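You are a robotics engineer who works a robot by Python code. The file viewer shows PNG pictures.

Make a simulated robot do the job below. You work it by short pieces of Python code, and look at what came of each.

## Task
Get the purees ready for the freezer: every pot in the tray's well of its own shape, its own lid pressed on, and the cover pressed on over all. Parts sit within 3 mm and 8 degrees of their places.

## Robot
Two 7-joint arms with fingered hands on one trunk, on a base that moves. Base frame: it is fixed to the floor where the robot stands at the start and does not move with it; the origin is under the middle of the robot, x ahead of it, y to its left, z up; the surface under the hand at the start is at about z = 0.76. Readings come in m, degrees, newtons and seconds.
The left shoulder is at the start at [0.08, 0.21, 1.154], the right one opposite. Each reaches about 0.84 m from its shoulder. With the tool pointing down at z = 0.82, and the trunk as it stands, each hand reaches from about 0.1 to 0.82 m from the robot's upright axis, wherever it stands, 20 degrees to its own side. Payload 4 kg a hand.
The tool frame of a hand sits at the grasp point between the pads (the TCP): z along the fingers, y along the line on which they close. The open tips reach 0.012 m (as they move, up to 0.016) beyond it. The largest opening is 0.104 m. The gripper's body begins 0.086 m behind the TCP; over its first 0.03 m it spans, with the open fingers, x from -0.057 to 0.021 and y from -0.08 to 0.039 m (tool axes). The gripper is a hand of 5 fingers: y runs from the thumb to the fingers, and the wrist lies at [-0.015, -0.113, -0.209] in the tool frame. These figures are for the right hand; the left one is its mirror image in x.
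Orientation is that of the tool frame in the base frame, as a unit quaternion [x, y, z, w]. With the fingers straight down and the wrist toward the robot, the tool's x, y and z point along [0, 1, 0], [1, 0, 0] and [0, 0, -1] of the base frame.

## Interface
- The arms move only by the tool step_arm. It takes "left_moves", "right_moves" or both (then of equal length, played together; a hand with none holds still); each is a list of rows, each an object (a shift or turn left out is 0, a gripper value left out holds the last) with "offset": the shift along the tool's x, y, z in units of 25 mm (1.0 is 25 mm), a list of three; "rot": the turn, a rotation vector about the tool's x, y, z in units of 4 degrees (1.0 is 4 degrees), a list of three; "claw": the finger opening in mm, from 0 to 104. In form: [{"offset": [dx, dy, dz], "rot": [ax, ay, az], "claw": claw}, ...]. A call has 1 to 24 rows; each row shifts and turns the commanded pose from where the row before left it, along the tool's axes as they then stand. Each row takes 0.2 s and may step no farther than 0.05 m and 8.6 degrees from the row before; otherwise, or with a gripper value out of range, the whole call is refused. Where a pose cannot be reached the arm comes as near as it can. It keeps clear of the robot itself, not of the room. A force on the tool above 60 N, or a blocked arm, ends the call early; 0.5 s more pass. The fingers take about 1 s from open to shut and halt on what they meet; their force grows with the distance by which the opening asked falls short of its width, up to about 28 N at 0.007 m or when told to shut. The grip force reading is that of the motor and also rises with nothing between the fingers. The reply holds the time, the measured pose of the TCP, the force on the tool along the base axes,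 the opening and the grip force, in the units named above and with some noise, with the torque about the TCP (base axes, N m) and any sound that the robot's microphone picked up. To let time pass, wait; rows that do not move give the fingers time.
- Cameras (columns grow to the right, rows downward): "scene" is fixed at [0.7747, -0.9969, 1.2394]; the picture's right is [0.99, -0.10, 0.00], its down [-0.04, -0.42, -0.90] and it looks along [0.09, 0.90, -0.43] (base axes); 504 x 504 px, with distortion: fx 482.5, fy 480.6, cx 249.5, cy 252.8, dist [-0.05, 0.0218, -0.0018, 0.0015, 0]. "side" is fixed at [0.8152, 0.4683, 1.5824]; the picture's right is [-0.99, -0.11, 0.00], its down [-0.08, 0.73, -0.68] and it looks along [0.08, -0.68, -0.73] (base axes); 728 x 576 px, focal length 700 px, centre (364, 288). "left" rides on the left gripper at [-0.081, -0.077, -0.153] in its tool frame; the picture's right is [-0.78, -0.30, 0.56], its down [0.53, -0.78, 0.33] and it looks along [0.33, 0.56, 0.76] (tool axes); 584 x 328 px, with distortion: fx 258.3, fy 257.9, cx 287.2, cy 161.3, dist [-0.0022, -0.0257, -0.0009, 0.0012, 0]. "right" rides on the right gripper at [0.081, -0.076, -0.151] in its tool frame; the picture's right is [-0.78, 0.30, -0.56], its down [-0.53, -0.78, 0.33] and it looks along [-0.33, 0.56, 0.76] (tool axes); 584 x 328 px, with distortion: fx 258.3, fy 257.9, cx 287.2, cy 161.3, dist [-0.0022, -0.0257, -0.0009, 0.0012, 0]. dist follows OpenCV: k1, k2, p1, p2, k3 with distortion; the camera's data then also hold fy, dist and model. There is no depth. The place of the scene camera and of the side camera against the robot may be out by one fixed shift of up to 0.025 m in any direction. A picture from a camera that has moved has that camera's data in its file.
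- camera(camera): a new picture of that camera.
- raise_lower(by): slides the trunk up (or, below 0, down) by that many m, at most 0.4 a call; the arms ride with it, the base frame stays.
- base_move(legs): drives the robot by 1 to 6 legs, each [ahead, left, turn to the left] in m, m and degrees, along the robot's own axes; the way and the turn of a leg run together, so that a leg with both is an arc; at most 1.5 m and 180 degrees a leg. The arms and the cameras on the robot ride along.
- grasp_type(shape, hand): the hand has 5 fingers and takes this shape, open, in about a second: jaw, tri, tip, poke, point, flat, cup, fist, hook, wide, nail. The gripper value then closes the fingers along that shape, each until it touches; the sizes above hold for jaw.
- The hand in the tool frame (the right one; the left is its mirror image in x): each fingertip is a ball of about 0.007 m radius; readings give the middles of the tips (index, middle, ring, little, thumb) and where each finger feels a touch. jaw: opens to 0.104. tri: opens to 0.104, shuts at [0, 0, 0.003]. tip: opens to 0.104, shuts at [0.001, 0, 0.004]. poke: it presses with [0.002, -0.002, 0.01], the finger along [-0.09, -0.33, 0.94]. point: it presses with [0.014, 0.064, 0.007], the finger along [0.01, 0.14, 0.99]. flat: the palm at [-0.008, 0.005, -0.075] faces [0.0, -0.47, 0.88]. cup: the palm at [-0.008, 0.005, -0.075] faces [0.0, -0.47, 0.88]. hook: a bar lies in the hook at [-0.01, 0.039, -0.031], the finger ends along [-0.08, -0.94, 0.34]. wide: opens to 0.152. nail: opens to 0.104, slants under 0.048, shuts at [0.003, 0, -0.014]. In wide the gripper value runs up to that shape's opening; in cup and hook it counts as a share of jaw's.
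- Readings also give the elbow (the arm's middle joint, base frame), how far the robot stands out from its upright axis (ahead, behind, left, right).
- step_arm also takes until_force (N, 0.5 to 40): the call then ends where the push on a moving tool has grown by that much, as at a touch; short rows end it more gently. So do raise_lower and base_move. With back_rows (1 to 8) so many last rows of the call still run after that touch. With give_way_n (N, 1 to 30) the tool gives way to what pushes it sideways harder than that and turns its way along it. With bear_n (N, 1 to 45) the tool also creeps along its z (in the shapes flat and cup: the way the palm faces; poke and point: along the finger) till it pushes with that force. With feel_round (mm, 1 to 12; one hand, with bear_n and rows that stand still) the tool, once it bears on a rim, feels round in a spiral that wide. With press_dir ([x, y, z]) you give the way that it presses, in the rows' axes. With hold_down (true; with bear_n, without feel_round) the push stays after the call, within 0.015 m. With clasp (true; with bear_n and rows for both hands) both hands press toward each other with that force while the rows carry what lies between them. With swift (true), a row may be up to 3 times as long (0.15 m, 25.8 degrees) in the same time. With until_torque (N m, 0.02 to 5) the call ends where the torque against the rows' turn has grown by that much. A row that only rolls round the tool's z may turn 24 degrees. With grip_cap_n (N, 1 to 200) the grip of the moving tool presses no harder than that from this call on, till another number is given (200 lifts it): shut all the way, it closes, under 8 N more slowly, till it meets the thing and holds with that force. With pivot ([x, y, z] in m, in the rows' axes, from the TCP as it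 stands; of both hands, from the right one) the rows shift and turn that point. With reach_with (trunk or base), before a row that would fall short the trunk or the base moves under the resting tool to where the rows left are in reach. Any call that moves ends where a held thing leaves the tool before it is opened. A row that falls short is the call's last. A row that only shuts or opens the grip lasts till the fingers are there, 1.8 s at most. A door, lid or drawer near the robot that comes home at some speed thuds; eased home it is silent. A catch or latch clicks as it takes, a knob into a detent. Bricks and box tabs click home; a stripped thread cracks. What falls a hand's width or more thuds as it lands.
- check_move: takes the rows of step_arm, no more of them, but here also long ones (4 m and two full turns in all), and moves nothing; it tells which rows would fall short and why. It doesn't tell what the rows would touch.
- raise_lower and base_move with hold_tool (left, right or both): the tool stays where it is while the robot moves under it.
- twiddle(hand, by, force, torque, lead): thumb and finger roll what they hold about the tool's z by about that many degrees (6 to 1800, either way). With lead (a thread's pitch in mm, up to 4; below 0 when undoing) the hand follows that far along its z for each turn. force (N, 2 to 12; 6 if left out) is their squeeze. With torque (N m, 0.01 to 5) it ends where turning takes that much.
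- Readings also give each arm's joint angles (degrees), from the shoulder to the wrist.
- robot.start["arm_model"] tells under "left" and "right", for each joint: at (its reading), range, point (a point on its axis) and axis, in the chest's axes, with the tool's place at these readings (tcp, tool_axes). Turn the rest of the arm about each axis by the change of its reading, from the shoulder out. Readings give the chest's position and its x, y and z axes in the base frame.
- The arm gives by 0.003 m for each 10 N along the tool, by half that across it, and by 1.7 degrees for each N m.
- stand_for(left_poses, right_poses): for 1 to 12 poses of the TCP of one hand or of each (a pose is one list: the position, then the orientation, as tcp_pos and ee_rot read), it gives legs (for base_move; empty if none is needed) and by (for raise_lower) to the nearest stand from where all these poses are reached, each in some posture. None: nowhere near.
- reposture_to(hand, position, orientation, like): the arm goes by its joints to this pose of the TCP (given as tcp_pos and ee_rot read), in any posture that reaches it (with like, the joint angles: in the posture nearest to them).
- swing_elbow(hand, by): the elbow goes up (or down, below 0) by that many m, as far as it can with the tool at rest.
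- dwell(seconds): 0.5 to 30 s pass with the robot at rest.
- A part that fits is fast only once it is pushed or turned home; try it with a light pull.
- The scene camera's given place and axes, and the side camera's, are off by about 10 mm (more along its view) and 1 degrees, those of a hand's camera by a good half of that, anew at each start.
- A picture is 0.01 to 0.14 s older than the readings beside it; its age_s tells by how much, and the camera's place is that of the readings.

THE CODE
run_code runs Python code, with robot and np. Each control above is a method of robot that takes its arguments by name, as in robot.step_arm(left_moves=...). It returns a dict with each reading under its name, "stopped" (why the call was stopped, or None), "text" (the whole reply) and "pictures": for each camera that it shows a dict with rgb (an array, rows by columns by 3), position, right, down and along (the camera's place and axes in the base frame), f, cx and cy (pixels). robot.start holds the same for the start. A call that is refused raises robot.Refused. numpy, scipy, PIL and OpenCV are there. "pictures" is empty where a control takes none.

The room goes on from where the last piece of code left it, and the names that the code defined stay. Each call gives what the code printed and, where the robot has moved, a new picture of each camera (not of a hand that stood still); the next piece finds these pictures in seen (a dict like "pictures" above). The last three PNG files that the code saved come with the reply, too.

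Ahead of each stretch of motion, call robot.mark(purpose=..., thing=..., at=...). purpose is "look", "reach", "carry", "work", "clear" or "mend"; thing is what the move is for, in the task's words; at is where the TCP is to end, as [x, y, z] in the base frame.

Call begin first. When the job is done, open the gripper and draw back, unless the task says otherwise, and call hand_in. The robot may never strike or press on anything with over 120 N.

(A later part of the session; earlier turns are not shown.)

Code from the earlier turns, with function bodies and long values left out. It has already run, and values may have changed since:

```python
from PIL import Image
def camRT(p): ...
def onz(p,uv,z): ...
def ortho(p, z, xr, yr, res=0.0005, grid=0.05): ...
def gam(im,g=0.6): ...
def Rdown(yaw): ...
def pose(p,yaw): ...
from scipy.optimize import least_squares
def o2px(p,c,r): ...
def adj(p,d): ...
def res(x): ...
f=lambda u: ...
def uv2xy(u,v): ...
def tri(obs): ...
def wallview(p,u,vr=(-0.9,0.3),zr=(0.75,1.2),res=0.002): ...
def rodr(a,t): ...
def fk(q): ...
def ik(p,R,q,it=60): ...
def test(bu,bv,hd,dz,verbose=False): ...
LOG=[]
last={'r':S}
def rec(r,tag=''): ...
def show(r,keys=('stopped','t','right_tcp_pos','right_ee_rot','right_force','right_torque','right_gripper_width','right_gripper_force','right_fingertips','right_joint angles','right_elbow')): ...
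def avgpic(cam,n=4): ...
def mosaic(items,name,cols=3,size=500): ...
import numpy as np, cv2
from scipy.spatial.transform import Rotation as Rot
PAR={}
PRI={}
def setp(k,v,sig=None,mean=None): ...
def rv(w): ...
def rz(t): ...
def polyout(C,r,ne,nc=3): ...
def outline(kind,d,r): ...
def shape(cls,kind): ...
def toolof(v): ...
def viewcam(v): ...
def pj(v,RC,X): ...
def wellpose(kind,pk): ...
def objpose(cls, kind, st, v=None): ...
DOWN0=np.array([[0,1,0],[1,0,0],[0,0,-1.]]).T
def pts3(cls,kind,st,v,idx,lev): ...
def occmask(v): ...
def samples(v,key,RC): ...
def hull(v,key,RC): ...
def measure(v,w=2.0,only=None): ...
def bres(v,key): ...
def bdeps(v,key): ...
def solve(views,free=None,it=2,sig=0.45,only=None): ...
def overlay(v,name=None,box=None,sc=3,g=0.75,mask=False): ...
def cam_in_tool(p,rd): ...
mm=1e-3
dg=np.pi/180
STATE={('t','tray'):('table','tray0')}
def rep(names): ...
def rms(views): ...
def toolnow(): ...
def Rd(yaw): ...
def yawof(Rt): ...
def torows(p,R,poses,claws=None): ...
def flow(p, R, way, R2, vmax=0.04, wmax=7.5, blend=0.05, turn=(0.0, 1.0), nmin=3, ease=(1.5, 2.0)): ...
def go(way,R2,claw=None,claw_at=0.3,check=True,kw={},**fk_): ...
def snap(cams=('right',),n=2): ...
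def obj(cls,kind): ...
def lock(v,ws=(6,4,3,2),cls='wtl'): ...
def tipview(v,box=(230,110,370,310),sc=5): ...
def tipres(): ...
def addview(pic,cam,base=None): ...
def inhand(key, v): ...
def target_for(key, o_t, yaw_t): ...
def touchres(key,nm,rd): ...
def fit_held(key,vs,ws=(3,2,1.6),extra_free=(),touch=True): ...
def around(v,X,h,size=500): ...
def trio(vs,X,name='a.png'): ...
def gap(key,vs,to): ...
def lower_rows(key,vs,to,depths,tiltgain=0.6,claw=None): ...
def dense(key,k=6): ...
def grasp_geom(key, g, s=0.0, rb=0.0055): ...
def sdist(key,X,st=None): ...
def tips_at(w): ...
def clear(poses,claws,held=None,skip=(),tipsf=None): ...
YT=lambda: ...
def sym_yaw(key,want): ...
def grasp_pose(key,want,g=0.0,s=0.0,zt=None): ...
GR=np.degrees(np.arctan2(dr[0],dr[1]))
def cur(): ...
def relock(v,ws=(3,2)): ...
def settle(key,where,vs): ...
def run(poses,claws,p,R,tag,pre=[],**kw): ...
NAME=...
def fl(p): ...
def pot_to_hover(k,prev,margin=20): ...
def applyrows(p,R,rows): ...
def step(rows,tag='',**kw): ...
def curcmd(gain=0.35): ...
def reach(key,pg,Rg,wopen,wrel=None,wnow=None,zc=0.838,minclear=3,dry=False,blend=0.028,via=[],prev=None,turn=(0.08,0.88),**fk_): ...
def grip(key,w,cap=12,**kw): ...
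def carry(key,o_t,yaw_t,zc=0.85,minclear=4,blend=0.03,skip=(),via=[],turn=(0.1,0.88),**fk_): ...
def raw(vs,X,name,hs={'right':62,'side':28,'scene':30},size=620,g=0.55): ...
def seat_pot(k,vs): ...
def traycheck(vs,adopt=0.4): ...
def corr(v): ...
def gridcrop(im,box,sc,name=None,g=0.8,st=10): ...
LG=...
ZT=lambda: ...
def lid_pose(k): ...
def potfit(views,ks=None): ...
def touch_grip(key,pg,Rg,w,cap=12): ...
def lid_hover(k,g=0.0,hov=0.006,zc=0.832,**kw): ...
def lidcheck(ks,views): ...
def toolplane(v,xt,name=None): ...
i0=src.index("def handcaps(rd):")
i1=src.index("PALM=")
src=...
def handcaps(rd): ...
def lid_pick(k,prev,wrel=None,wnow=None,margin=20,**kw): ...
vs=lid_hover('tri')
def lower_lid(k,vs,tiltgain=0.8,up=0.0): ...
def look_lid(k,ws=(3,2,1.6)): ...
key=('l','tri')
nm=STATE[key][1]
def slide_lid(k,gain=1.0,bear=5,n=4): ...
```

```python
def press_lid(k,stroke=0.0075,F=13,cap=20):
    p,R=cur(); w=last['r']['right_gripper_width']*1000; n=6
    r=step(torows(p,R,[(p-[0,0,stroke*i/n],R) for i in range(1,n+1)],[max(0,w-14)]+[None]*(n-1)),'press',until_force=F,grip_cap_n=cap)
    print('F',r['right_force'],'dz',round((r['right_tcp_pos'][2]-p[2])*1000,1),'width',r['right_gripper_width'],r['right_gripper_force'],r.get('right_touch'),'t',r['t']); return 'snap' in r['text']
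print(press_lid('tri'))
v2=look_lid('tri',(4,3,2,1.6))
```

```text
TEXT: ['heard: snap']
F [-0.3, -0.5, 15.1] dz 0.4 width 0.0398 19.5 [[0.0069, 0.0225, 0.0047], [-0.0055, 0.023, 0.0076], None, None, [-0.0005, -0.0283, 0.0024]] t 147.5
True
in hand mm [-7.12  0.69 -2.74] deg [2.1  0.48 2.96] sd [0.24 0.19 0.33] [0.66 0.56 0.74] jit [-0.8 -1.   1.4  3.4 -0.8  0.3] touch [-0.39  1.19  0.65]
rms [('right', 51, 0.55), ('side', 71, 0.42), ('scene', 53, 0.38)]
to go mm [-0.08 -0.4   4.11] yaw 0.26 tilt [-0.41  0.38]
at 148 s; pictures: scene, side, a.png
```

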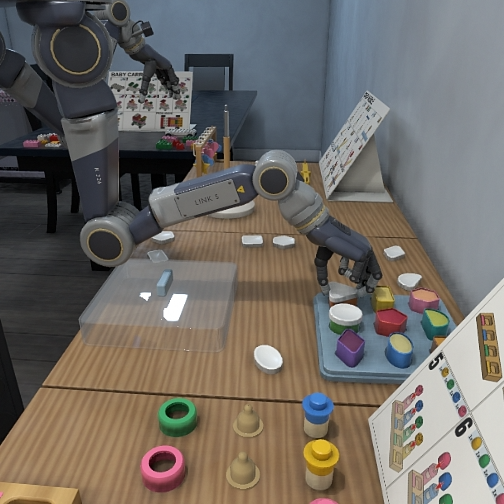

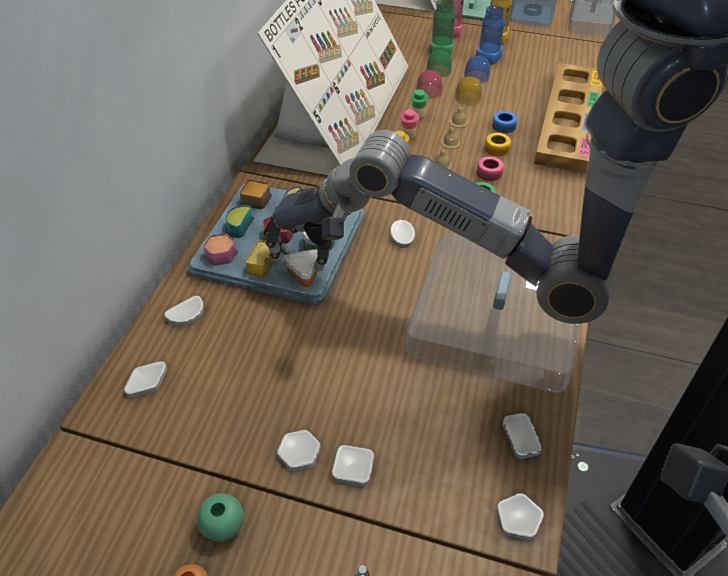

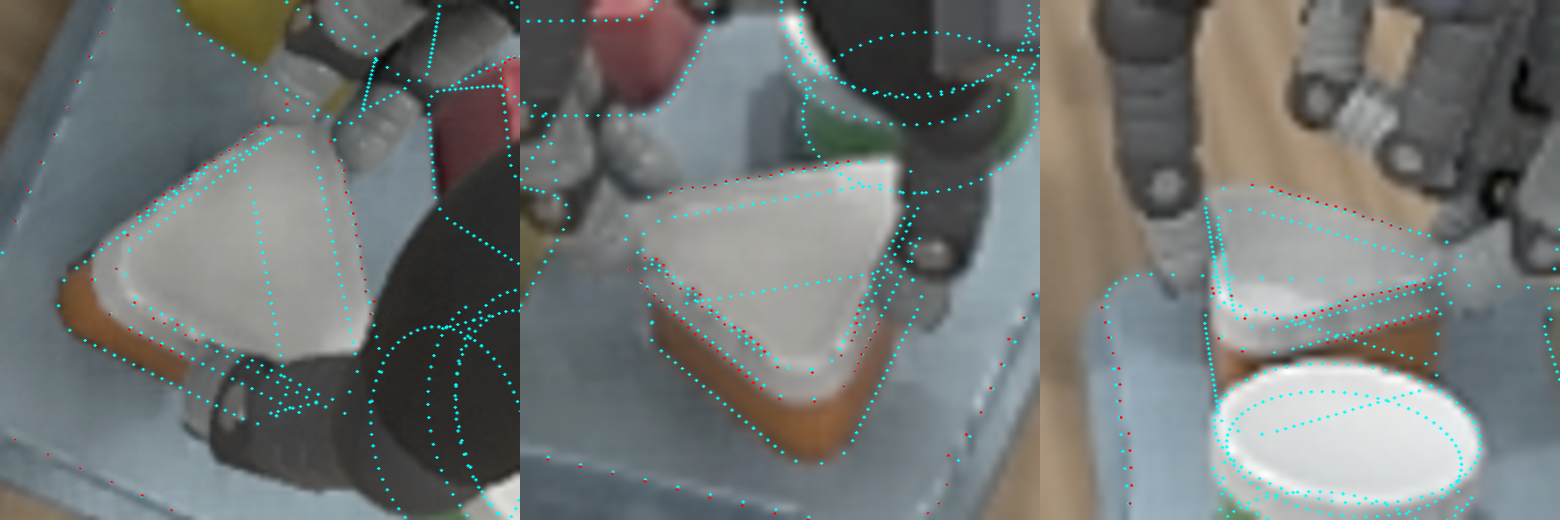

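```python
PITCH=-0.5*dg
def let_go(k,v2,w):
    key=('l',k); settle(key,'free',v2); p,R=cur(); F=max(0,last['r']['right_force'][2]); up=F*0.00052
    robot.mark(purpose='clear',thing=NAME[k]+' lid',at=fl(p))
    r=step(torows(p,R,[(p+[0,0,up*0.6],R),(p+[0,0,up],R)])+[{'claw':float(w)}],'release',grip_cap_n=12)
    v=snap(('right',),1)[0]; v['near']=[key]; relock(v); print('let go dz',round((toolof(v)[1][2]-p[2])*1000,1),r['right_force'],r.get('right_touch'))
def tipfit(key,nm,rd):
    T=np.array(rd['right_fingertips'])[[0,1,4]]; P,N=shape(*key); q0=PAR[nm].copy()
    def fn(x):
        Rl=rz(x[2]); X=((T@DOWN0.T)-[x[0],x[1],0])@Rl; return np.r_[(((X[:,None,:2]-P)*N).sum(-1).max(1)-0.0046)/0.0007,(x-q0[:3])/[4*mm,2*mm,1e-3 if key[1]=='circ' else 3*dg]]
    PAR[nm][:3]=least_squares(fn,q0[:3]+1e-6,x_scale=[1e-3,1e-3,1e-2]).x; PRI[nm][0][:3]=PAR[nm][:3]
def grip(key,w,cap=12,**kw):
    cur(); v0=last['hv']
    r=step([{'claw':float(max(0,w-12))}],'grip',grip_cap_n=cap,**kw); print('width',r['right_gripper_width'],'expected',round(w,1),'force',r['right_gripper_force'],'touch',r.get('right_touch'))
    vs=snap(('right',),2); v=vs[0]; v['near']=[key]; v['skip']=[key]; PAR[v['jit']][:]=PAR[v0['jit']]; relock(v); v['skip']=[]; nm=inhand(key,v); v['objs'][key]=STATE[key]; PRI[nm][1][[3,4,5]]=[0.8*mm,1.5*dg,1.5*dg]
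    tipfit(key,nm,r); fit_held(key,vs,(4,3,2,1.6),touch=False); PRI[nm]=(PAR[nm].copy(),np.array([1.5*mm,1.5*mm,1e-3 if key[1]=='circ' else 3*dg,1*mm,1.5*dg,1.5*dg])); return vs
def touch_grip(key,pg,Rg,w,cap=12):
    p,R=cur(); e=pg-p; poses=[(np.r_[p[:2]+e[:2]*f_*0.6,pg[2]+z],rv(Rot.from_matrix(Rg@R.T).as_rotvec()*f_*0.6)@R) for z,f_ in [(-e[2]*0.55,0.7),(0.0012,1),(0,1),(-0.0012,1),(-0.0024,1),(-0.0036,1),(-0.0048,1),(-0.006,1)]]
    r=step(torows(p,R,poses),'touch',until_force=3); print('touch at',np.round((r['right_tcp_pos']-pg)*1000,1),r['right_force'],r.get('right_touch'))
    return grip(key,w,cap,bear_n=3.5)
let_go('tri',v2,56)
vg=lid_pick('rho',('l','tri'),wnow=56,margin=18)
vs=lid_hover('rho',g=GR)
```

```text
let go dz -2.3 [-0.6, 0.1, -0.4] None
  seen-cmd deg [-0.01  0.05  0.22]
clear {'p_tri': 5.2, 'p_rect': 6.2, 'l_rho': 8.2, 'tray': 17.5}
reach rows 11 t 152.0 elbow [ 0.786 -0.137  0.978] chest z 1.1929 F [0.6, -0.2, -0.2] joints [15.0, 48.0, 19.0, 42.0, -26.0, -52.0, 20.0]
  landed mm [ 0.8 -1.5 -1.1] deg [-0.32  0.14 -0.18] reading [ 0.9 -2.6 -0.2]
STOPPED: stopped in row 7 (right hand): the force on the tool changed by as much as was asked; the 
touch at [0.8 0.8 0.7] [0.3, -0.4, 0.6] [None, None, None, None, [0.0034, -0.0405, 0.0122]]
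width 0.0376 expected 39.0 force 11.7 touch [[0.0082, 0.0196, 0.0037], [-0.0072, 0.0196, 0.0034], None, None, [0.0011, -0.0246, 0.005]]
in hand mm [-2.46 -2.64 -2.68] deg [-29.31  -1.11   0.8 ] sd [0.47 0.29 0.7 ] [0.89 0.94 1.03] jit [-0.3  0.  -0.2  0.5 -0.1 -0.4] touch [1.06 0.85 0.89]
rms [('right', 54, 0.38)]
  seen-cmd deg [ 0.07  0.3  -0.36]
clear {'l_circ': 12.8, 'p_circ': 16.3, 'l_tri': 16.3, 'p_rect': 20.3}
carry rows 16 t 159.0 elbow [ 0.717 -0.257  0.921] chest z 1.1932 F [-0.8, -0.6, -0.2] joints [57.0, 27.0, 35.0, 86.0, 21.0, -94.0, -65.0]
  landed mm [-1.3  0.6 -0.1] deg [-0.22 -0.09  0.24] reading [-2.5 -0.3 -0. ]
width 0.0375 12.5 [[0.0088, 0.0196, 0.0041], [-0.0078, 0.0201, 0.0036], None, None, [-0.0004, -0.0231, 0.0034]]
in hand mm [-1.92 -3.14 -3.85] deg [-28.79  -1.87  -0.53] sd [0.2  0.15 0.25] [0.54 0.49 0.69] jit [ 2.4  0.5 -0.5 -1.9 -0.5 -0. ] touch [ 0.63  0.75 -0.05]
rms [('right', 47, 0.43), ('side', 55, 0.33), ('scene', 59, 0.48)]
to go mm [ 0.37 -0.2  -4.72] yaw -0.76 tilt [-1.59  0.48]
at 159 s; pictures: scene, right, side, b.png, a.png
```

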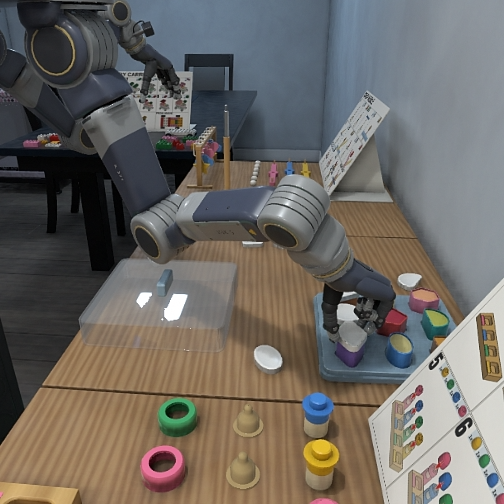

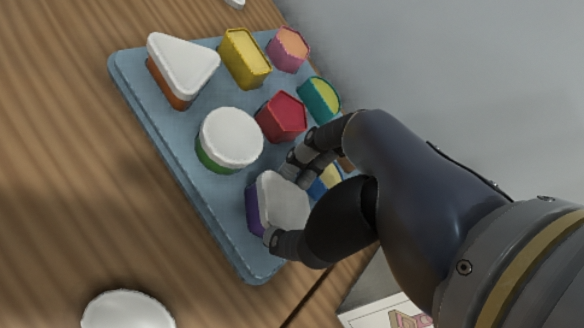

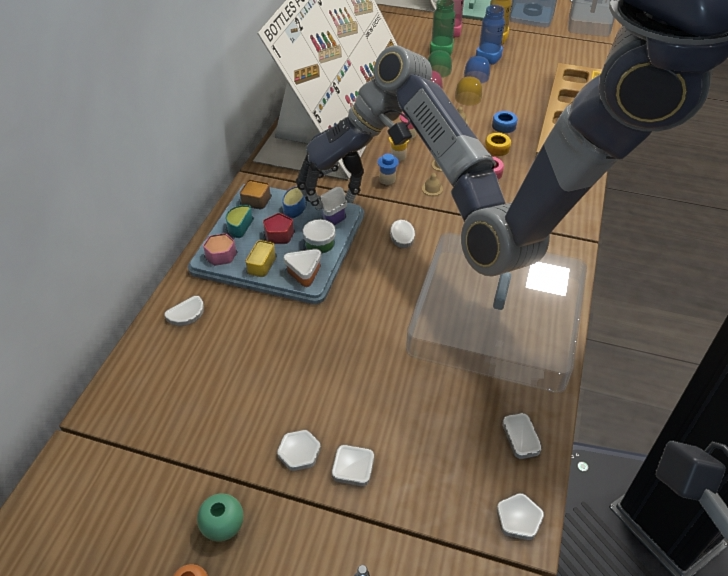

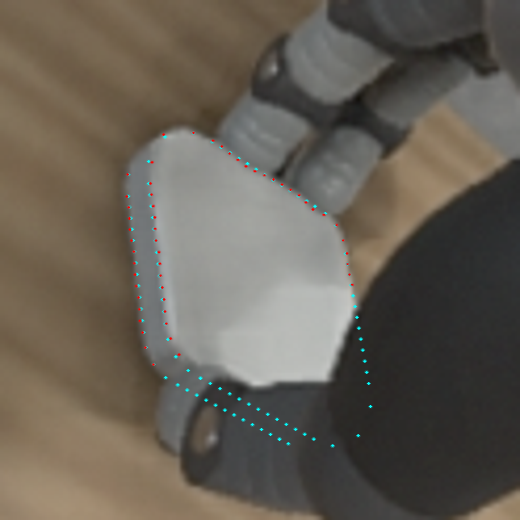

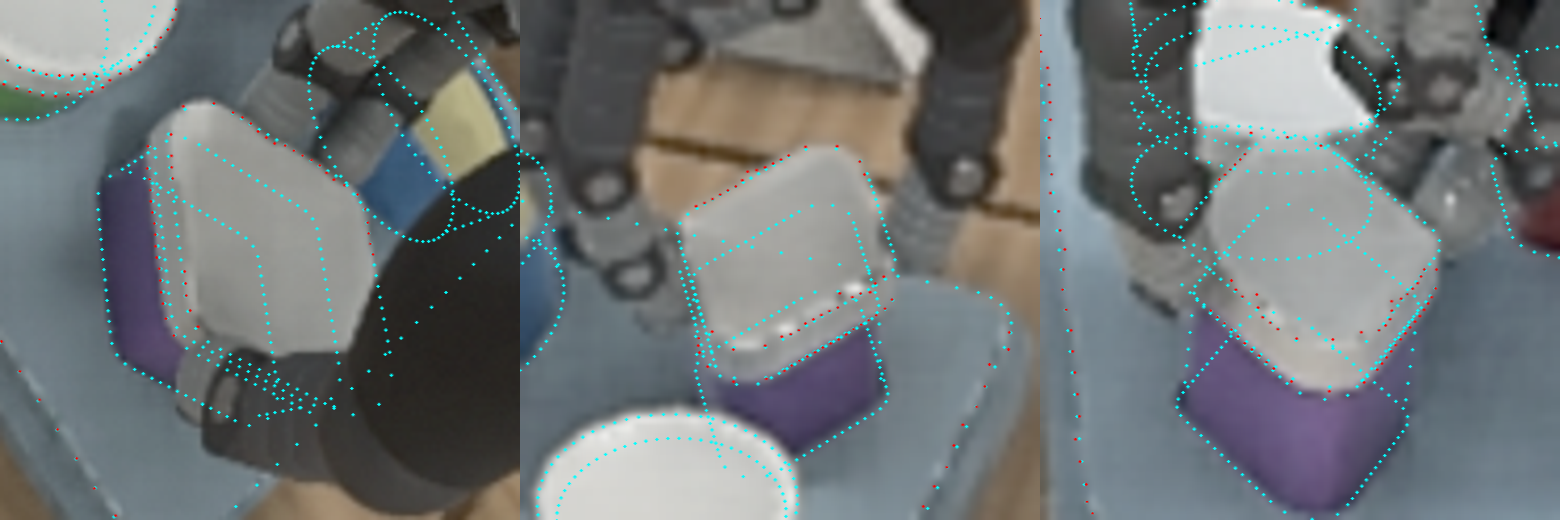

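```python
def let_go(k,v2,w):
    key=('l',k); settle(key,'free',v2); p,R=cur(); F=max(0,last['r']['right_force'][2]); up=F*0.00062
    robot.mark(purpose='clear',thing=NAME[k]+' lid',at=fl(p))
    r=step(torows(p,R,[(p+[0,0,up*0.6],R),(p+[0,0,up],R)])+[{'claw':float(w)}],'release',grip_cap_n=12)
    v=snap(('right',),1)[0]; v['near']=[key]; relock(v); print('let go dz',round((toolof(v)[1][2]-p[2])*1000,1),r['right_force'],r.get('right_touch'))
SNAP={'circ':True,'tri':True}
def put_lid(k,vs,**kw):
    v2=lower_lid(k,vs,**kw); robot.mark(purpose='work',thing='press the '+NAME[k]+' lid on',at=fl(cur()[0]-[0,0,0.003]))
    if last['gap'][0][2]<0.003:
        v2=slide_lid(k)
        if last['gap'][0][2]<0.003: raise RuntimeError('lid still on the rim')
    F0=max(0,last['r']['right_force'][2]); SNAP[k]=press_lid(k,stroke=0.0105-F0*0.0006,F=17-F0); print('snap',SNAP[k])
    v2=look_lid(k,(4,3,2,1.6)); assert SNAP[k]; return v2
traycheck(vs,0.35); potfit(vs[1:],['rect','pent','oval','hex','half','sq'])
v2=put_lid('rho',vs)
```

```text
tray shift mm [0.46 0.02] deg -0.05 sd [0.11 0.14 1.4 ]
rect [ 0.78 -0.17] -0.2 | pent [ 0.15 -0.25] -0.2 | oval [0.11 0.12] 0.5 | hex [-0.14  0.38] 0.2 | half [0.1 0.1] 0.2 | sq [ 0.05 -0.16] 0.1 | 
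to go mm [ 0.61 -0.11 -5.69] yaw -0.69 tilt [-1.61  0.35]
to go mm [ 0.61 -0.11 -5.69] yaw -0.69 tilt [-1.61  0.35]
STOPPED: stopped in row 10 (right hand): the force on the tool changed by as much as was asked; the
[-0.8, 0.2, 1.2] [[0.0077, 0.02, 0.0037], [-0.0082, 0.0195, 0.0029], None, None, [0.0, -0.0233, 0.0025]]
in hand mm [-2.51 -3.03 -3.15] deg [-28.77  -1.79  -1.37] sd [0.21 0.15 0.26] [0.54 0.5  0.7 ] jit [ 0.3  1.2  1.1 -1.8 -2.  -2.3] touch [ 1.58  0.73 -0.47]
rms [('right', 51, 0.42), ('side', 51, 0.43), ('scene', 58, 0.47)]
to go mm [-0.96  0.47  3.94] yaw 0.42 tilt [-0.91  0.07]
TEXT: ['heard: snap']
F [-2.0, 0.4, 16.3] dz -0.8 width 0.0355 19.7 [[0.0088, 0.0196, 0.003], [-0.0099, 0.0192, 0.0034], None, None, [0.0004, -0.0244, 0.0023]] t 163.2
snap True
in hand mm [-3.1  -2.99 -1.05] deg [-29.19  -1.59  -1.19] sd [0.21 0.14 0.26] [0.54 0.51 0.68] jit [ 0.9  0.   0.  -3.9 -0.7 -0.5] touch [1.68 0.98 0.11]
rms [('right', 51, 0.42), ('side', 49, 0.43), ('scene', 54, 0.35)]
to go mm [-1.33  0.33  4.27] yaw 0.82 tilt [-1.1   0.11]
at 163 s; pictures: scene, right, side, a.png
```

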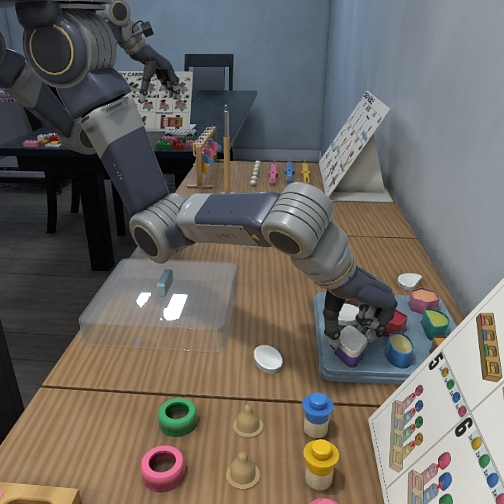

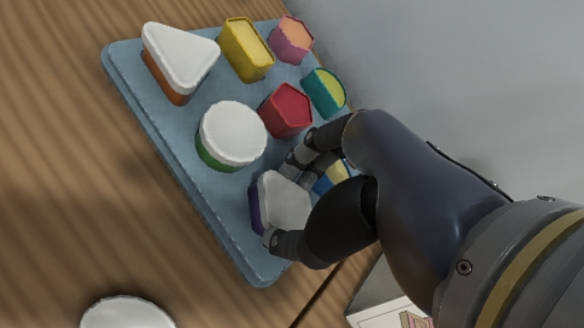

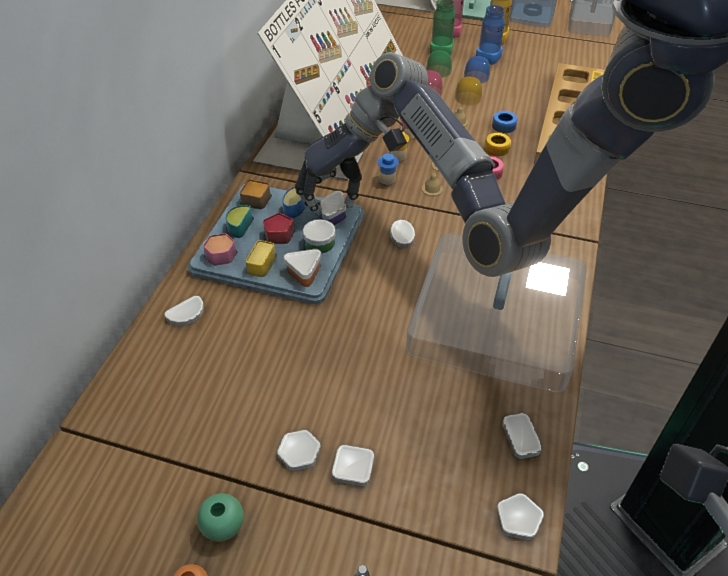

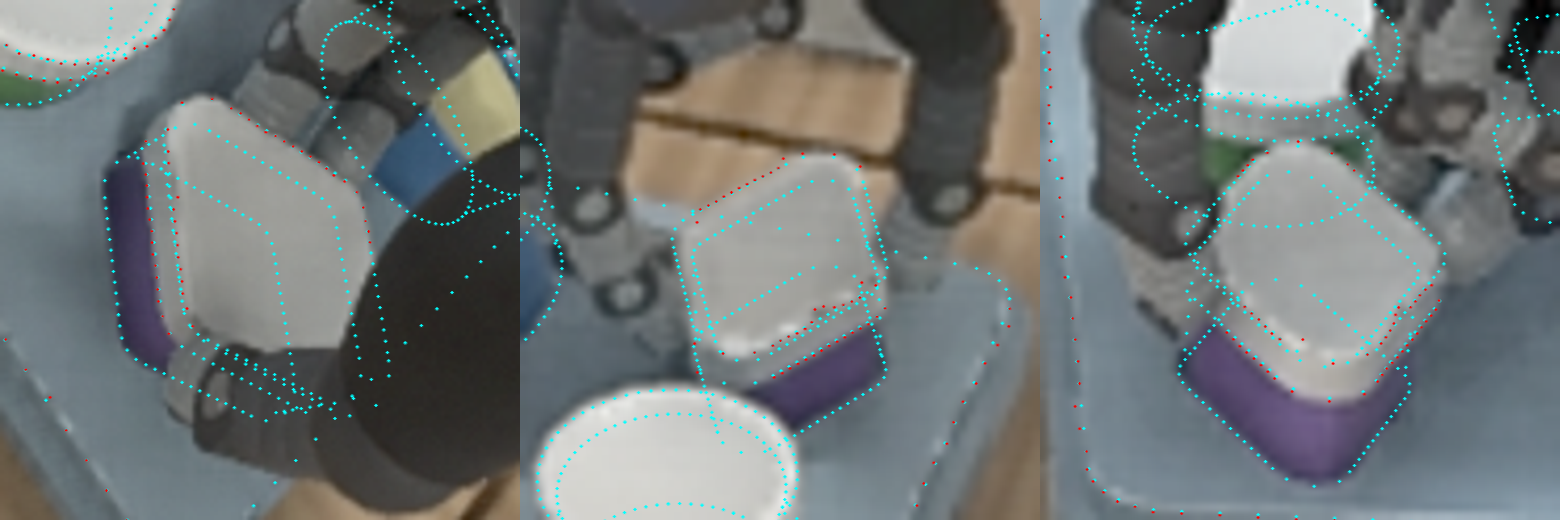

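```python
let_go('rho',v2,49)
vg=lid_pick('oval',('l','rho'),wnow=49,margin=18)
vs=lid_hover('oval')
```

```text
let go dz 0.9 [0.1, 0.0, 0.2] None
  seen-cmd deg [-0.36  0.16 -0.27]
clear {'p_rho': 3.5, 'l_oval': 8.2, 'p_oval': 9.5, 'tray': 19.3}
reach rows 7 t 166.7 elbow [ 0.596 -0.218  0.892] chest z 1.1938 F [-0.4, 0.3, -0.3] joints [55.0, 2.0, 41.0, 103.0, 33.0, -89.0, -64.0]
  landed mm [-1.4 -0.1  0.4] deg [0.2  0.29 0.31] reading [-0.3 -0.9  0.1]
STOPPED: stopped in row 5 (right hand): the force on the tool changed by as much as was asked; the 
touch at [ 1.1 -0.4  1.6] [1.4, 0.3, 1.3] [None, None, None, None, [0.0036, -0.0392, 0.0126]]
width 0.0349 expected 36.0 force 12.8 touch [[0.0083, 0.0175, 0.0041], [-0.0079, 0.0174, 0.0041], None, None, [0.0011, -0.023, 0.0041]]
in hand mm [-1.99  1.47 -2.82] deg [-0.7  -0.77  1.4 ] sd [0.48 0.26 0.73] [1.67 1.09 1.06] jit [ 0.7 -0.2 -0.8  1.4 -1.  -1.6] touch [-0.07  0.41  0.94]
rms [('right', 52, 0.4)]
  seen-cmd deg [ 0.37 -0.05 -0.18]
clear {'l_rho': 15.6, 'p_sq': 17.7, 'p_pent': 18.7, 'p_rho': 19.9}
carry rows 10 t 172.0 elbow [ 0.733 -0.245  0.926] chest z 1.1945 F [0.0, -0.7, -0.3] joints [50.0, 31.0, 34.0, 80.0, 6.0, -74.0, -36.0]
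  landed mm [ 0.9  0.2 -1.2] deg [-0.34  0.15  0.11] reading [ 0.5 -0.   0. ]
width 0.034 11.9 [[0.0093, 0.018, 0.0042], [-0.0071, 0.017, 0.0035], None, None, [0.0005, -0.0213, 0.0027]]
in hand mm [-2.33  1.5  -2.78] deg [-2.17 -0.16  0.85] sd [0.22 0.14 0.27] [0.92 0.51 0.79] jit [ 0.6  0.4 -1.  -2.2 -0.2 -3.7] touch [ 0.81  0.29 -1.09]
rms [('right', 54, 0.53), ('side', 59, 0.59), ('scene', 58, 0.66)]
to go mm [-0.62 -0.29 -4.95] yaw 1.35 tilt [-0.52 -0.13]
at 172 s; pictures: scene, right, side, b.png, a.png
```

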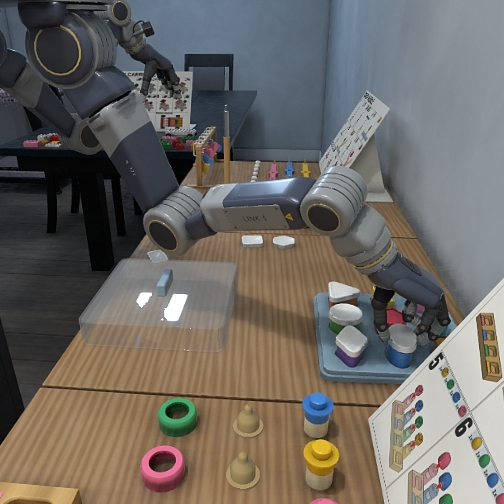

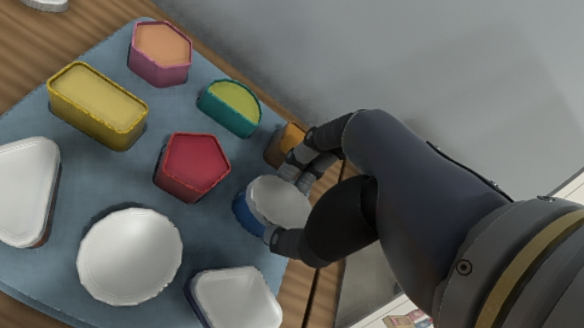

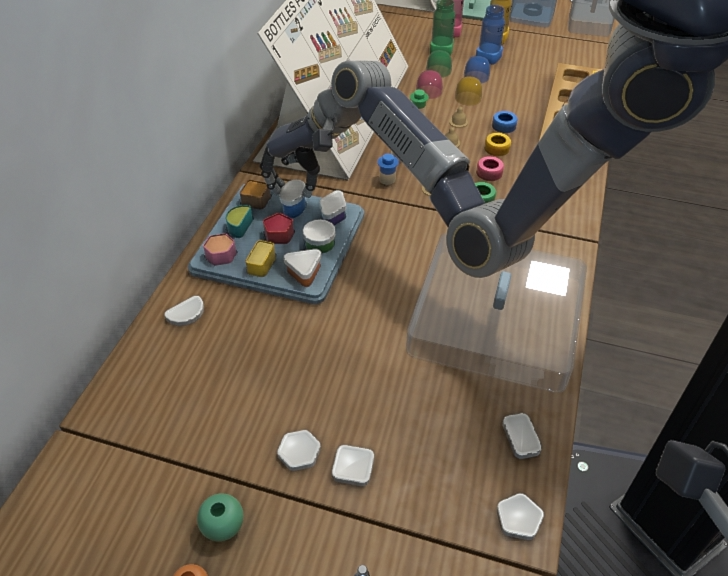

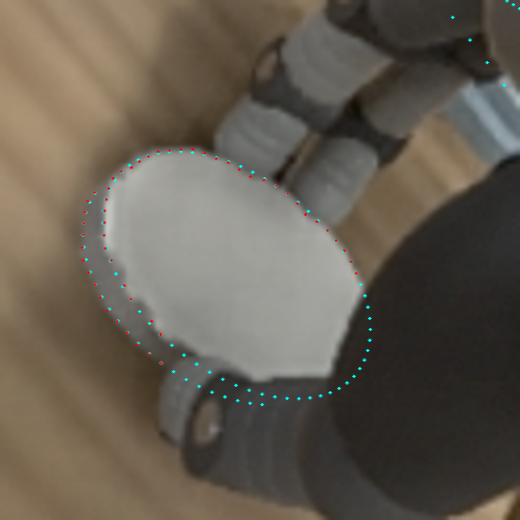

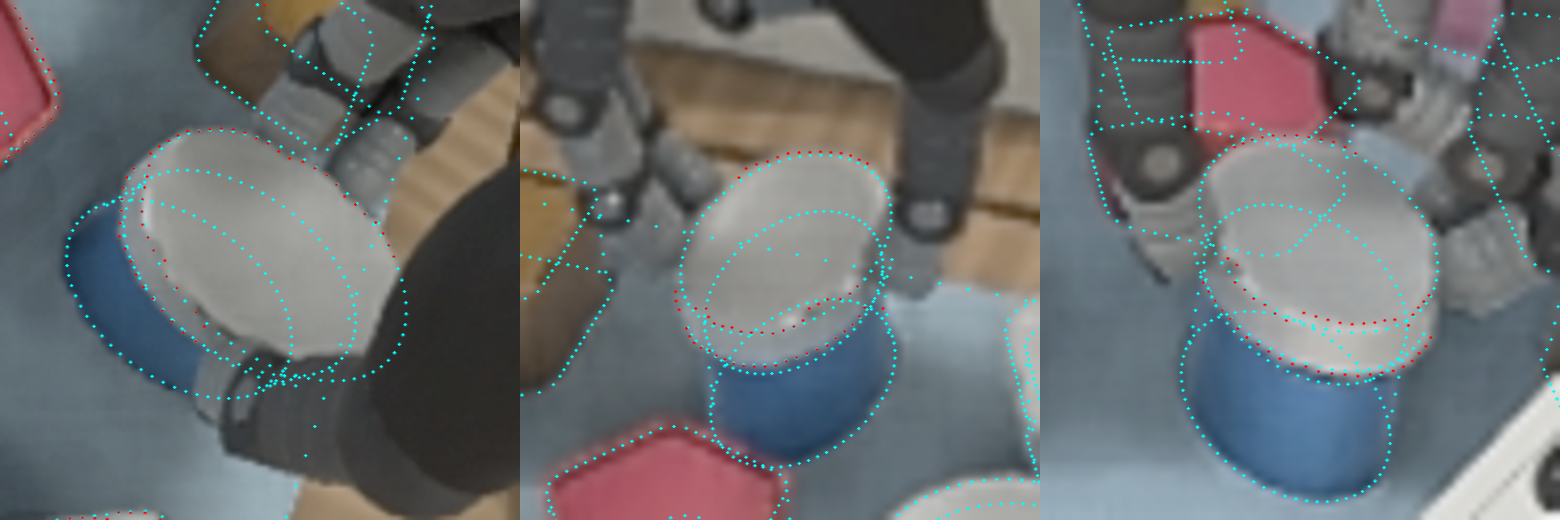

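```python
potfit(vs,['rect','pent','hex','half']); OV=vs
v2=put_lid('oval',vs)
def simpath(p,R,poses,q=None):
    rd=last['r']; Rc=np.array(rd['chest axes']).T; c=np.array(rd['chest position']); q=np.array(rd['right_joint angles']) if q is None else q; out=[]
    for pp,RR in poses:
        q,e=ik(Rc.T@(pp-c),Rc.T@RR,q); out.append((q,e,Rc@fk(q)[2][3]+c))
    return out
for k,want in (('pent',49),('pent',-23),('rect',18)):
    LG[k]=(want,0,0); pg,Rg,w=lid_pose(k); p,R=cur()
    poses,sk=flow(p,R,[np.r_[p[:2],0.836],np.r_[pg[:2],0.836],pg],Rg,blend=0.028,turn=(0.08,0.88)); o=simpath(p,R,poses)
    print(k,want,robot.check_move(right_moves=torows(p,R,poses))['text'].split('\n')[0],o[-1][0].round(0),o[-1][2],max(a[1] for a in o),clear([(p,R)]+poses,[w+18]*(len(poses)+1),skip=[('l','oval'),('p','oval')]))
```

```text
rect [0.8  0.17] -0.1 | pent [ 0.2  -0.41] 0.8 | hex [-0.24  0.32] -0.3 | half [ 0.2  -0.34] 0.8 | 
to go mm [-0.62 -0.29 -4.95] yaw 1.35 tilt [-0.52 -0.13]
to go mm [-0.62 -0.29 -4.95] yaw 1.35 tilt [-0.52 -0.13]
STOPPED: stopped in row 10 (right hand): the force on the tool changed by as much as was asked; the
[-0.7, 0.0, 0.2] [[0.0073, 0.0178, 0.0027], [-0.0083, 0.0177, 0.0037], None, None, [0.0002, -0.0218, 0.0033]]
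in hand mm [-2.26  1.03 -2.78] deg [-0.28  0.02  1.01] sd [0.22 0.14 0.27] [0.94 0.53 0.78] jit [ 0.2  0.3 -0.6 -2.1  1.9 -2.8] touch [ 0.44  0.91 -0.5 ]
rms [('right', 52, 0.65), ('side', 58, 0.6), ('scene', 54, 0.62)]
to go mm [0.66 0.26 4.19] yaw -1.54 tilt [ 0.19 -0.27]
TEXT: ['heard: snap']
F [-1.7, -0.2, 14.2] dz -0.8 width 0.0319 19.5 [[0.0088, 0.0171, 0.0028], [-0.0079, 0.0167, 0.004], None, None, [-0.0008, -0.0215, 0.0026]] t 176.4
snap True
in hand mm [-2.35  1.41 -1.14] deg [-0.15  0.55  1.22] sd [0.22 0.14 0.25] [0.93 0.51 0.81] jit [ 0.1  0.8 -1.1 -3.6  3.6 -3.6] touch [ 0.03  0.05 -0.86]
rms [('right', 50, 0.55), ('side', 59, 0.65), ('scene', 48, 0.5)]
to go mm [0.11 0.25 4.55] yaw -1.55 tilt [-0.24 -0.61]
pent 49 every row is in reach [ -1. -16. -35. 113. -25. -65.  26.] [ 0.5271 -0.3065  0.9107] 4.509458828756017e-05 {'l_rho': 1.3, 'p_sq': 1.4, 'l_pent': 6.4, 'p_rho': 6.8}
pent -23 every row is in reach [  74.  -25. -110.   90.  -61. -101.   91.] [ 0.4844 -0.1823  0.9195] 0.00017517728654697863 {'l_rho': 1.3, 'p_sq': 1.4, 'l_pent': 6.4, 'p_rho': 6.8}
rect 18 every row is in reach [ 26. -52. -38. 122. -53. -47.  39.] [ 0.3581 -0.3037  1.0225] 8.708705953315755e-05 {'p_sq': 5.0, 'l_rho': 7.3, 'l_rect': 7.4, 'p_rho': 12.5}
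at 176 s; pictures: scene, right, side, a.png
```

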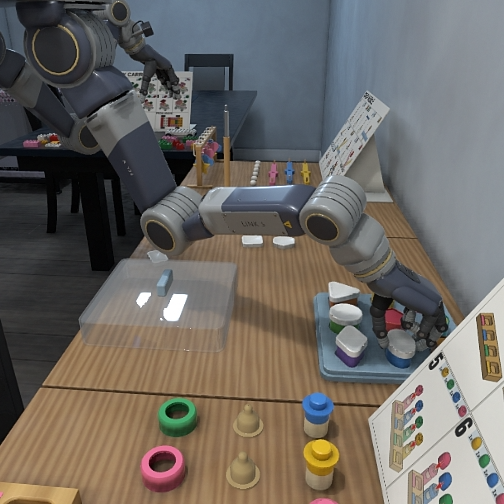

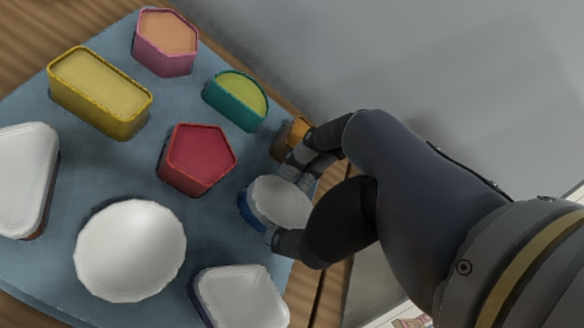

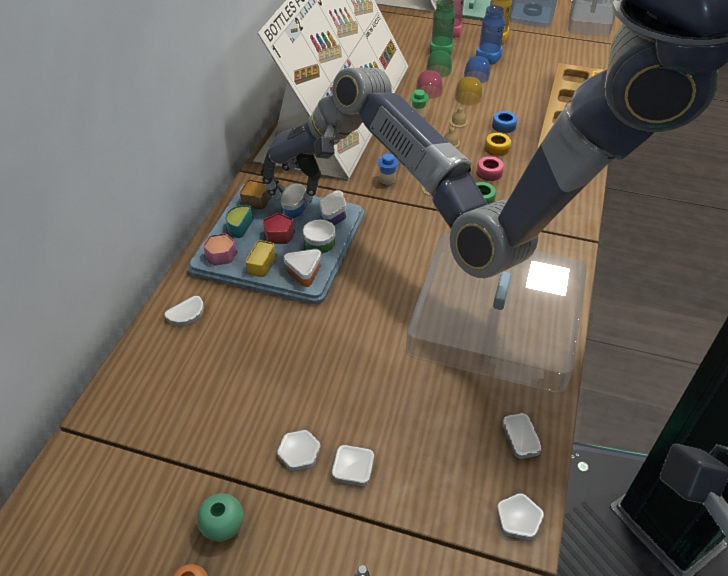

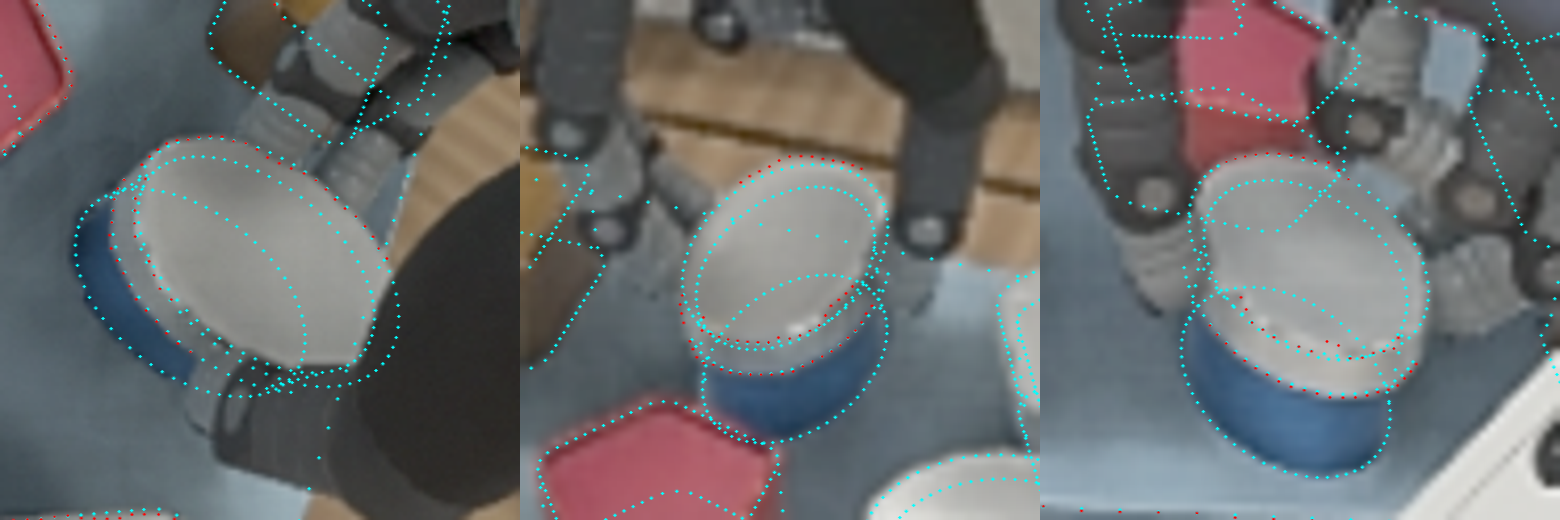

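```python
LG['pent']=(49,0,0)
let_go('oval',v2,46)
vg=lid_pick('pent',('l','oval'),wnow=46,margin=20,minclear=2)
vs=lid_hover('pent')
```

```text
let go dz -0.3 [-0.2, 0.0, 0.1] None
  seen-cmd deg [-0.44  0.26 -0.23]
clear {'p_oval': 5.0, 'p_sq': 5.8, 'l_pent': 8.2, 'l_rho': 8.2}
reach rows 20 t 182.7 elbow [ 0.527 -0.306  0.911] chest z 1.1947 F [-0.6, -0.1, 0.3] joints [0.0, -17.0, -37.0, 115.0, -27.0, -67.0, 26.0]
  landed mm [-2.9 -2.   0.5] deg [-0.29 -0.24 -0.03] reading [-2.3 -1.8  0.5]
STOPPED: stopped in row 6 (right hand): the force on the tool changed by as much as was asked; the 
touch at [0.6 0.9 0.8] [-0.6, -0.4, 2.0] [None, None, None, None, [0.0032, -0.0475, 0.0103]]
width 0.0437 expected 46.4 force 12.0 touch [[0.0057, 0.0227, 0.0039], [-0.0063, 0.0238, 0.0034], None, None, [0.0016, -0.0297, 0.0046]]
in hand mm [-3.32 -0.04 -2.65] deg [-73.37  -1.29   1.36] sd [0.41 0.27 0.71] [0.83 0.81 0.85] jit [ 0.3  0.7 -0.1  0.1  0.   0.3] touch [0.16 0.81 1.81]
rms [('right', 52, 0.37)]
  seen-cmd deg [-0.18 -0.18  0.42]
clear {'l_circ': 14.4, 'l_oval': 15.5, 'l_tri': 15.9, 'p_half': 18.5}
carry rows 21 t 190.3 elbow [ 0.712 -0.234  0.921] chest z 1.1945 F [-0.5, -0.4, -0.2] joints [45.0, 26.0, 26.0, 84.0, 5.0, -72.0, -23.0]
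  landed mm [ 2.2 -1.2 -2.8] deg [ 0.44 -0.12  0.2 ] reading [ 2.3 -2.  -2.4]
width 0.0429 11.9 [[0.006, 0.0245, 0.0045], [-0.0064, 0.024, 0.0035], None, None, [-0.0001, -0.0267, 0.0032]]
in hand mm [-3.05  0.05 -2.95] deg [-72.83  -0.97   1.11] sd [0.18 0.13 0.23] [0.74 0.48 0.62] jit [ 1.   0.2 -0.9  3.9 -1.1 -1.5] touch [ 1.43  0.97 -0.9 ]
rms [('right', 52, 0.48), ('side', 65, 0.45), ('scene', 63, 0.53)]
to go mm [-2.64  1.07 -2.9 ] yaw -0.75 tilt [-0.41 -0.73]
at 190 s; pictures: scene, right, side, b.png, a.png
```

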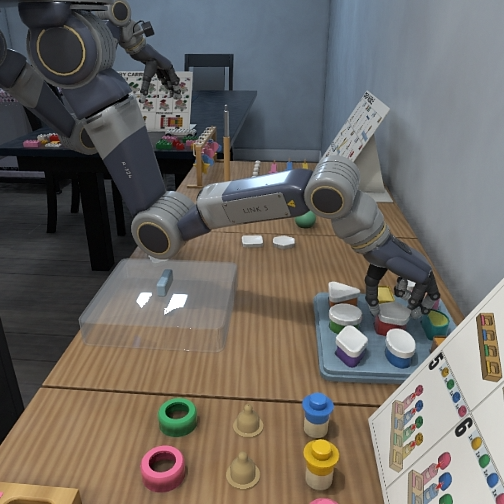

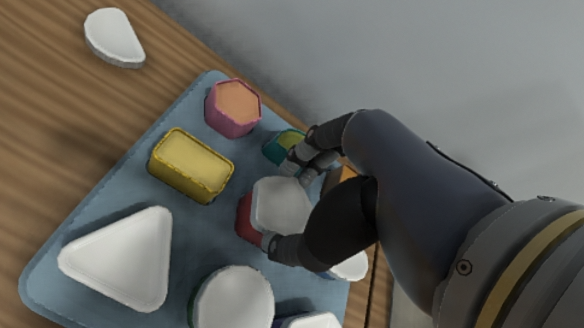

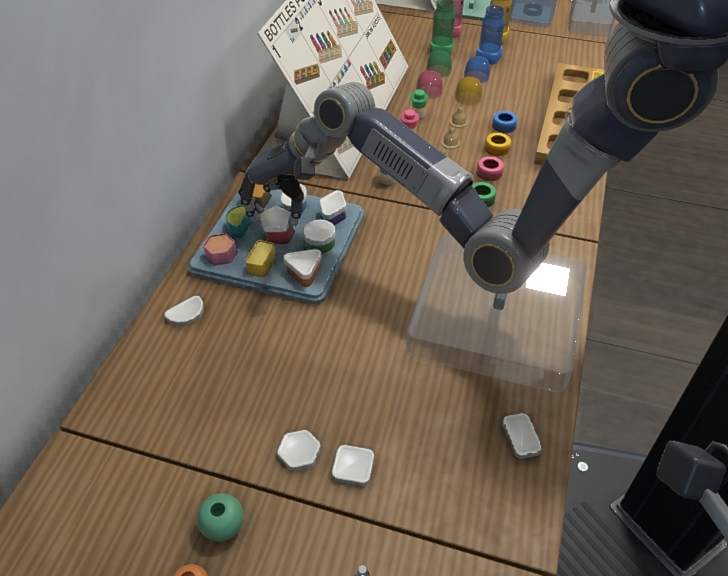

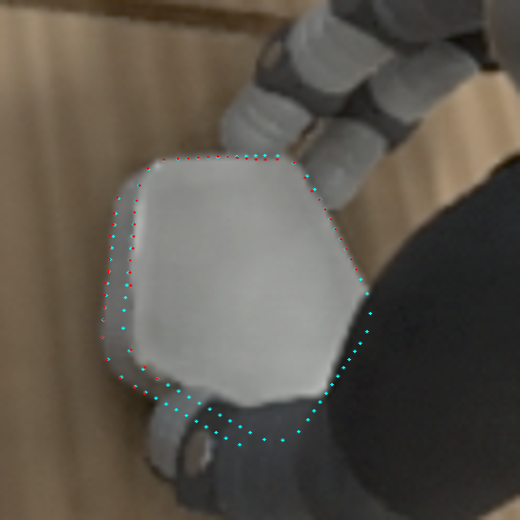

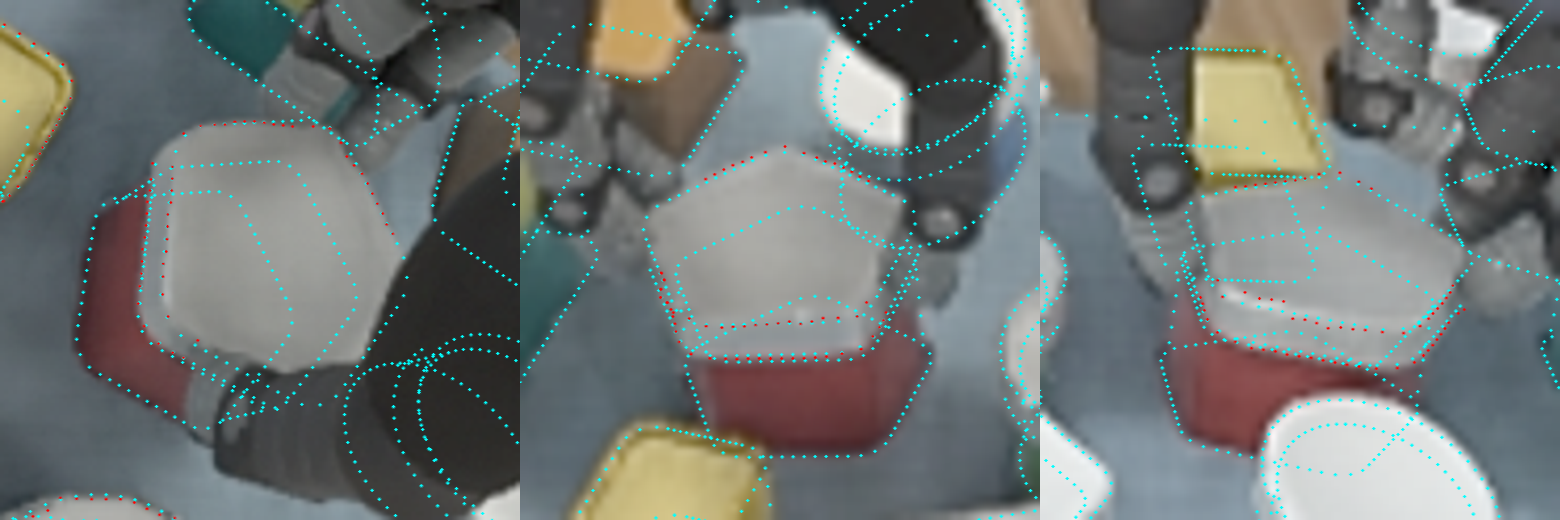

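```python
r=rec(robot.dwell(seconds=0.5),'dwell'); print(r['right_tcp_pos'],LOG[-2][1]['right_tcp_pos'],r['chest position'],LOG[-2][1]['chest position'],r['right_joint angles'],LOG[-2][1]['right_joint angles'])
vs=look_lid('pent')
```

```text
[1.0728, -0.3796, 0.8153] [1.0726, -0.3798, 0.8152] [0.4038, -0.1209, 1.1944] [0.4036, -0.1208, 1.1945] [44.7, 25.9, 25.5, 83.6, 5.2, -71.9, -23.4] [44.8, 26.0, 25.5, 83.5, 5.2, -72.0, -23.4]
in hand mm [-3.26 -0.23 -2.99] deg [-73.3   -0.98   0.94] sd [0.18 0.14 0.24] [0.73 0.49 0.63] jit [ 1.1  0.2 -0.9  3.8 -1.3 -1.3] touch [ 0.29  1.35 -1.1 ]
rms [('right', 54, 0.49), ('side', 65, 0.45), ('scene', 65, 0.73)]
to go mm [-2.61  1.11 -2.94] yaw -0.26 tilt [-0.68 -0.63]
at 191 s; pictures: scene, side, a.png
```

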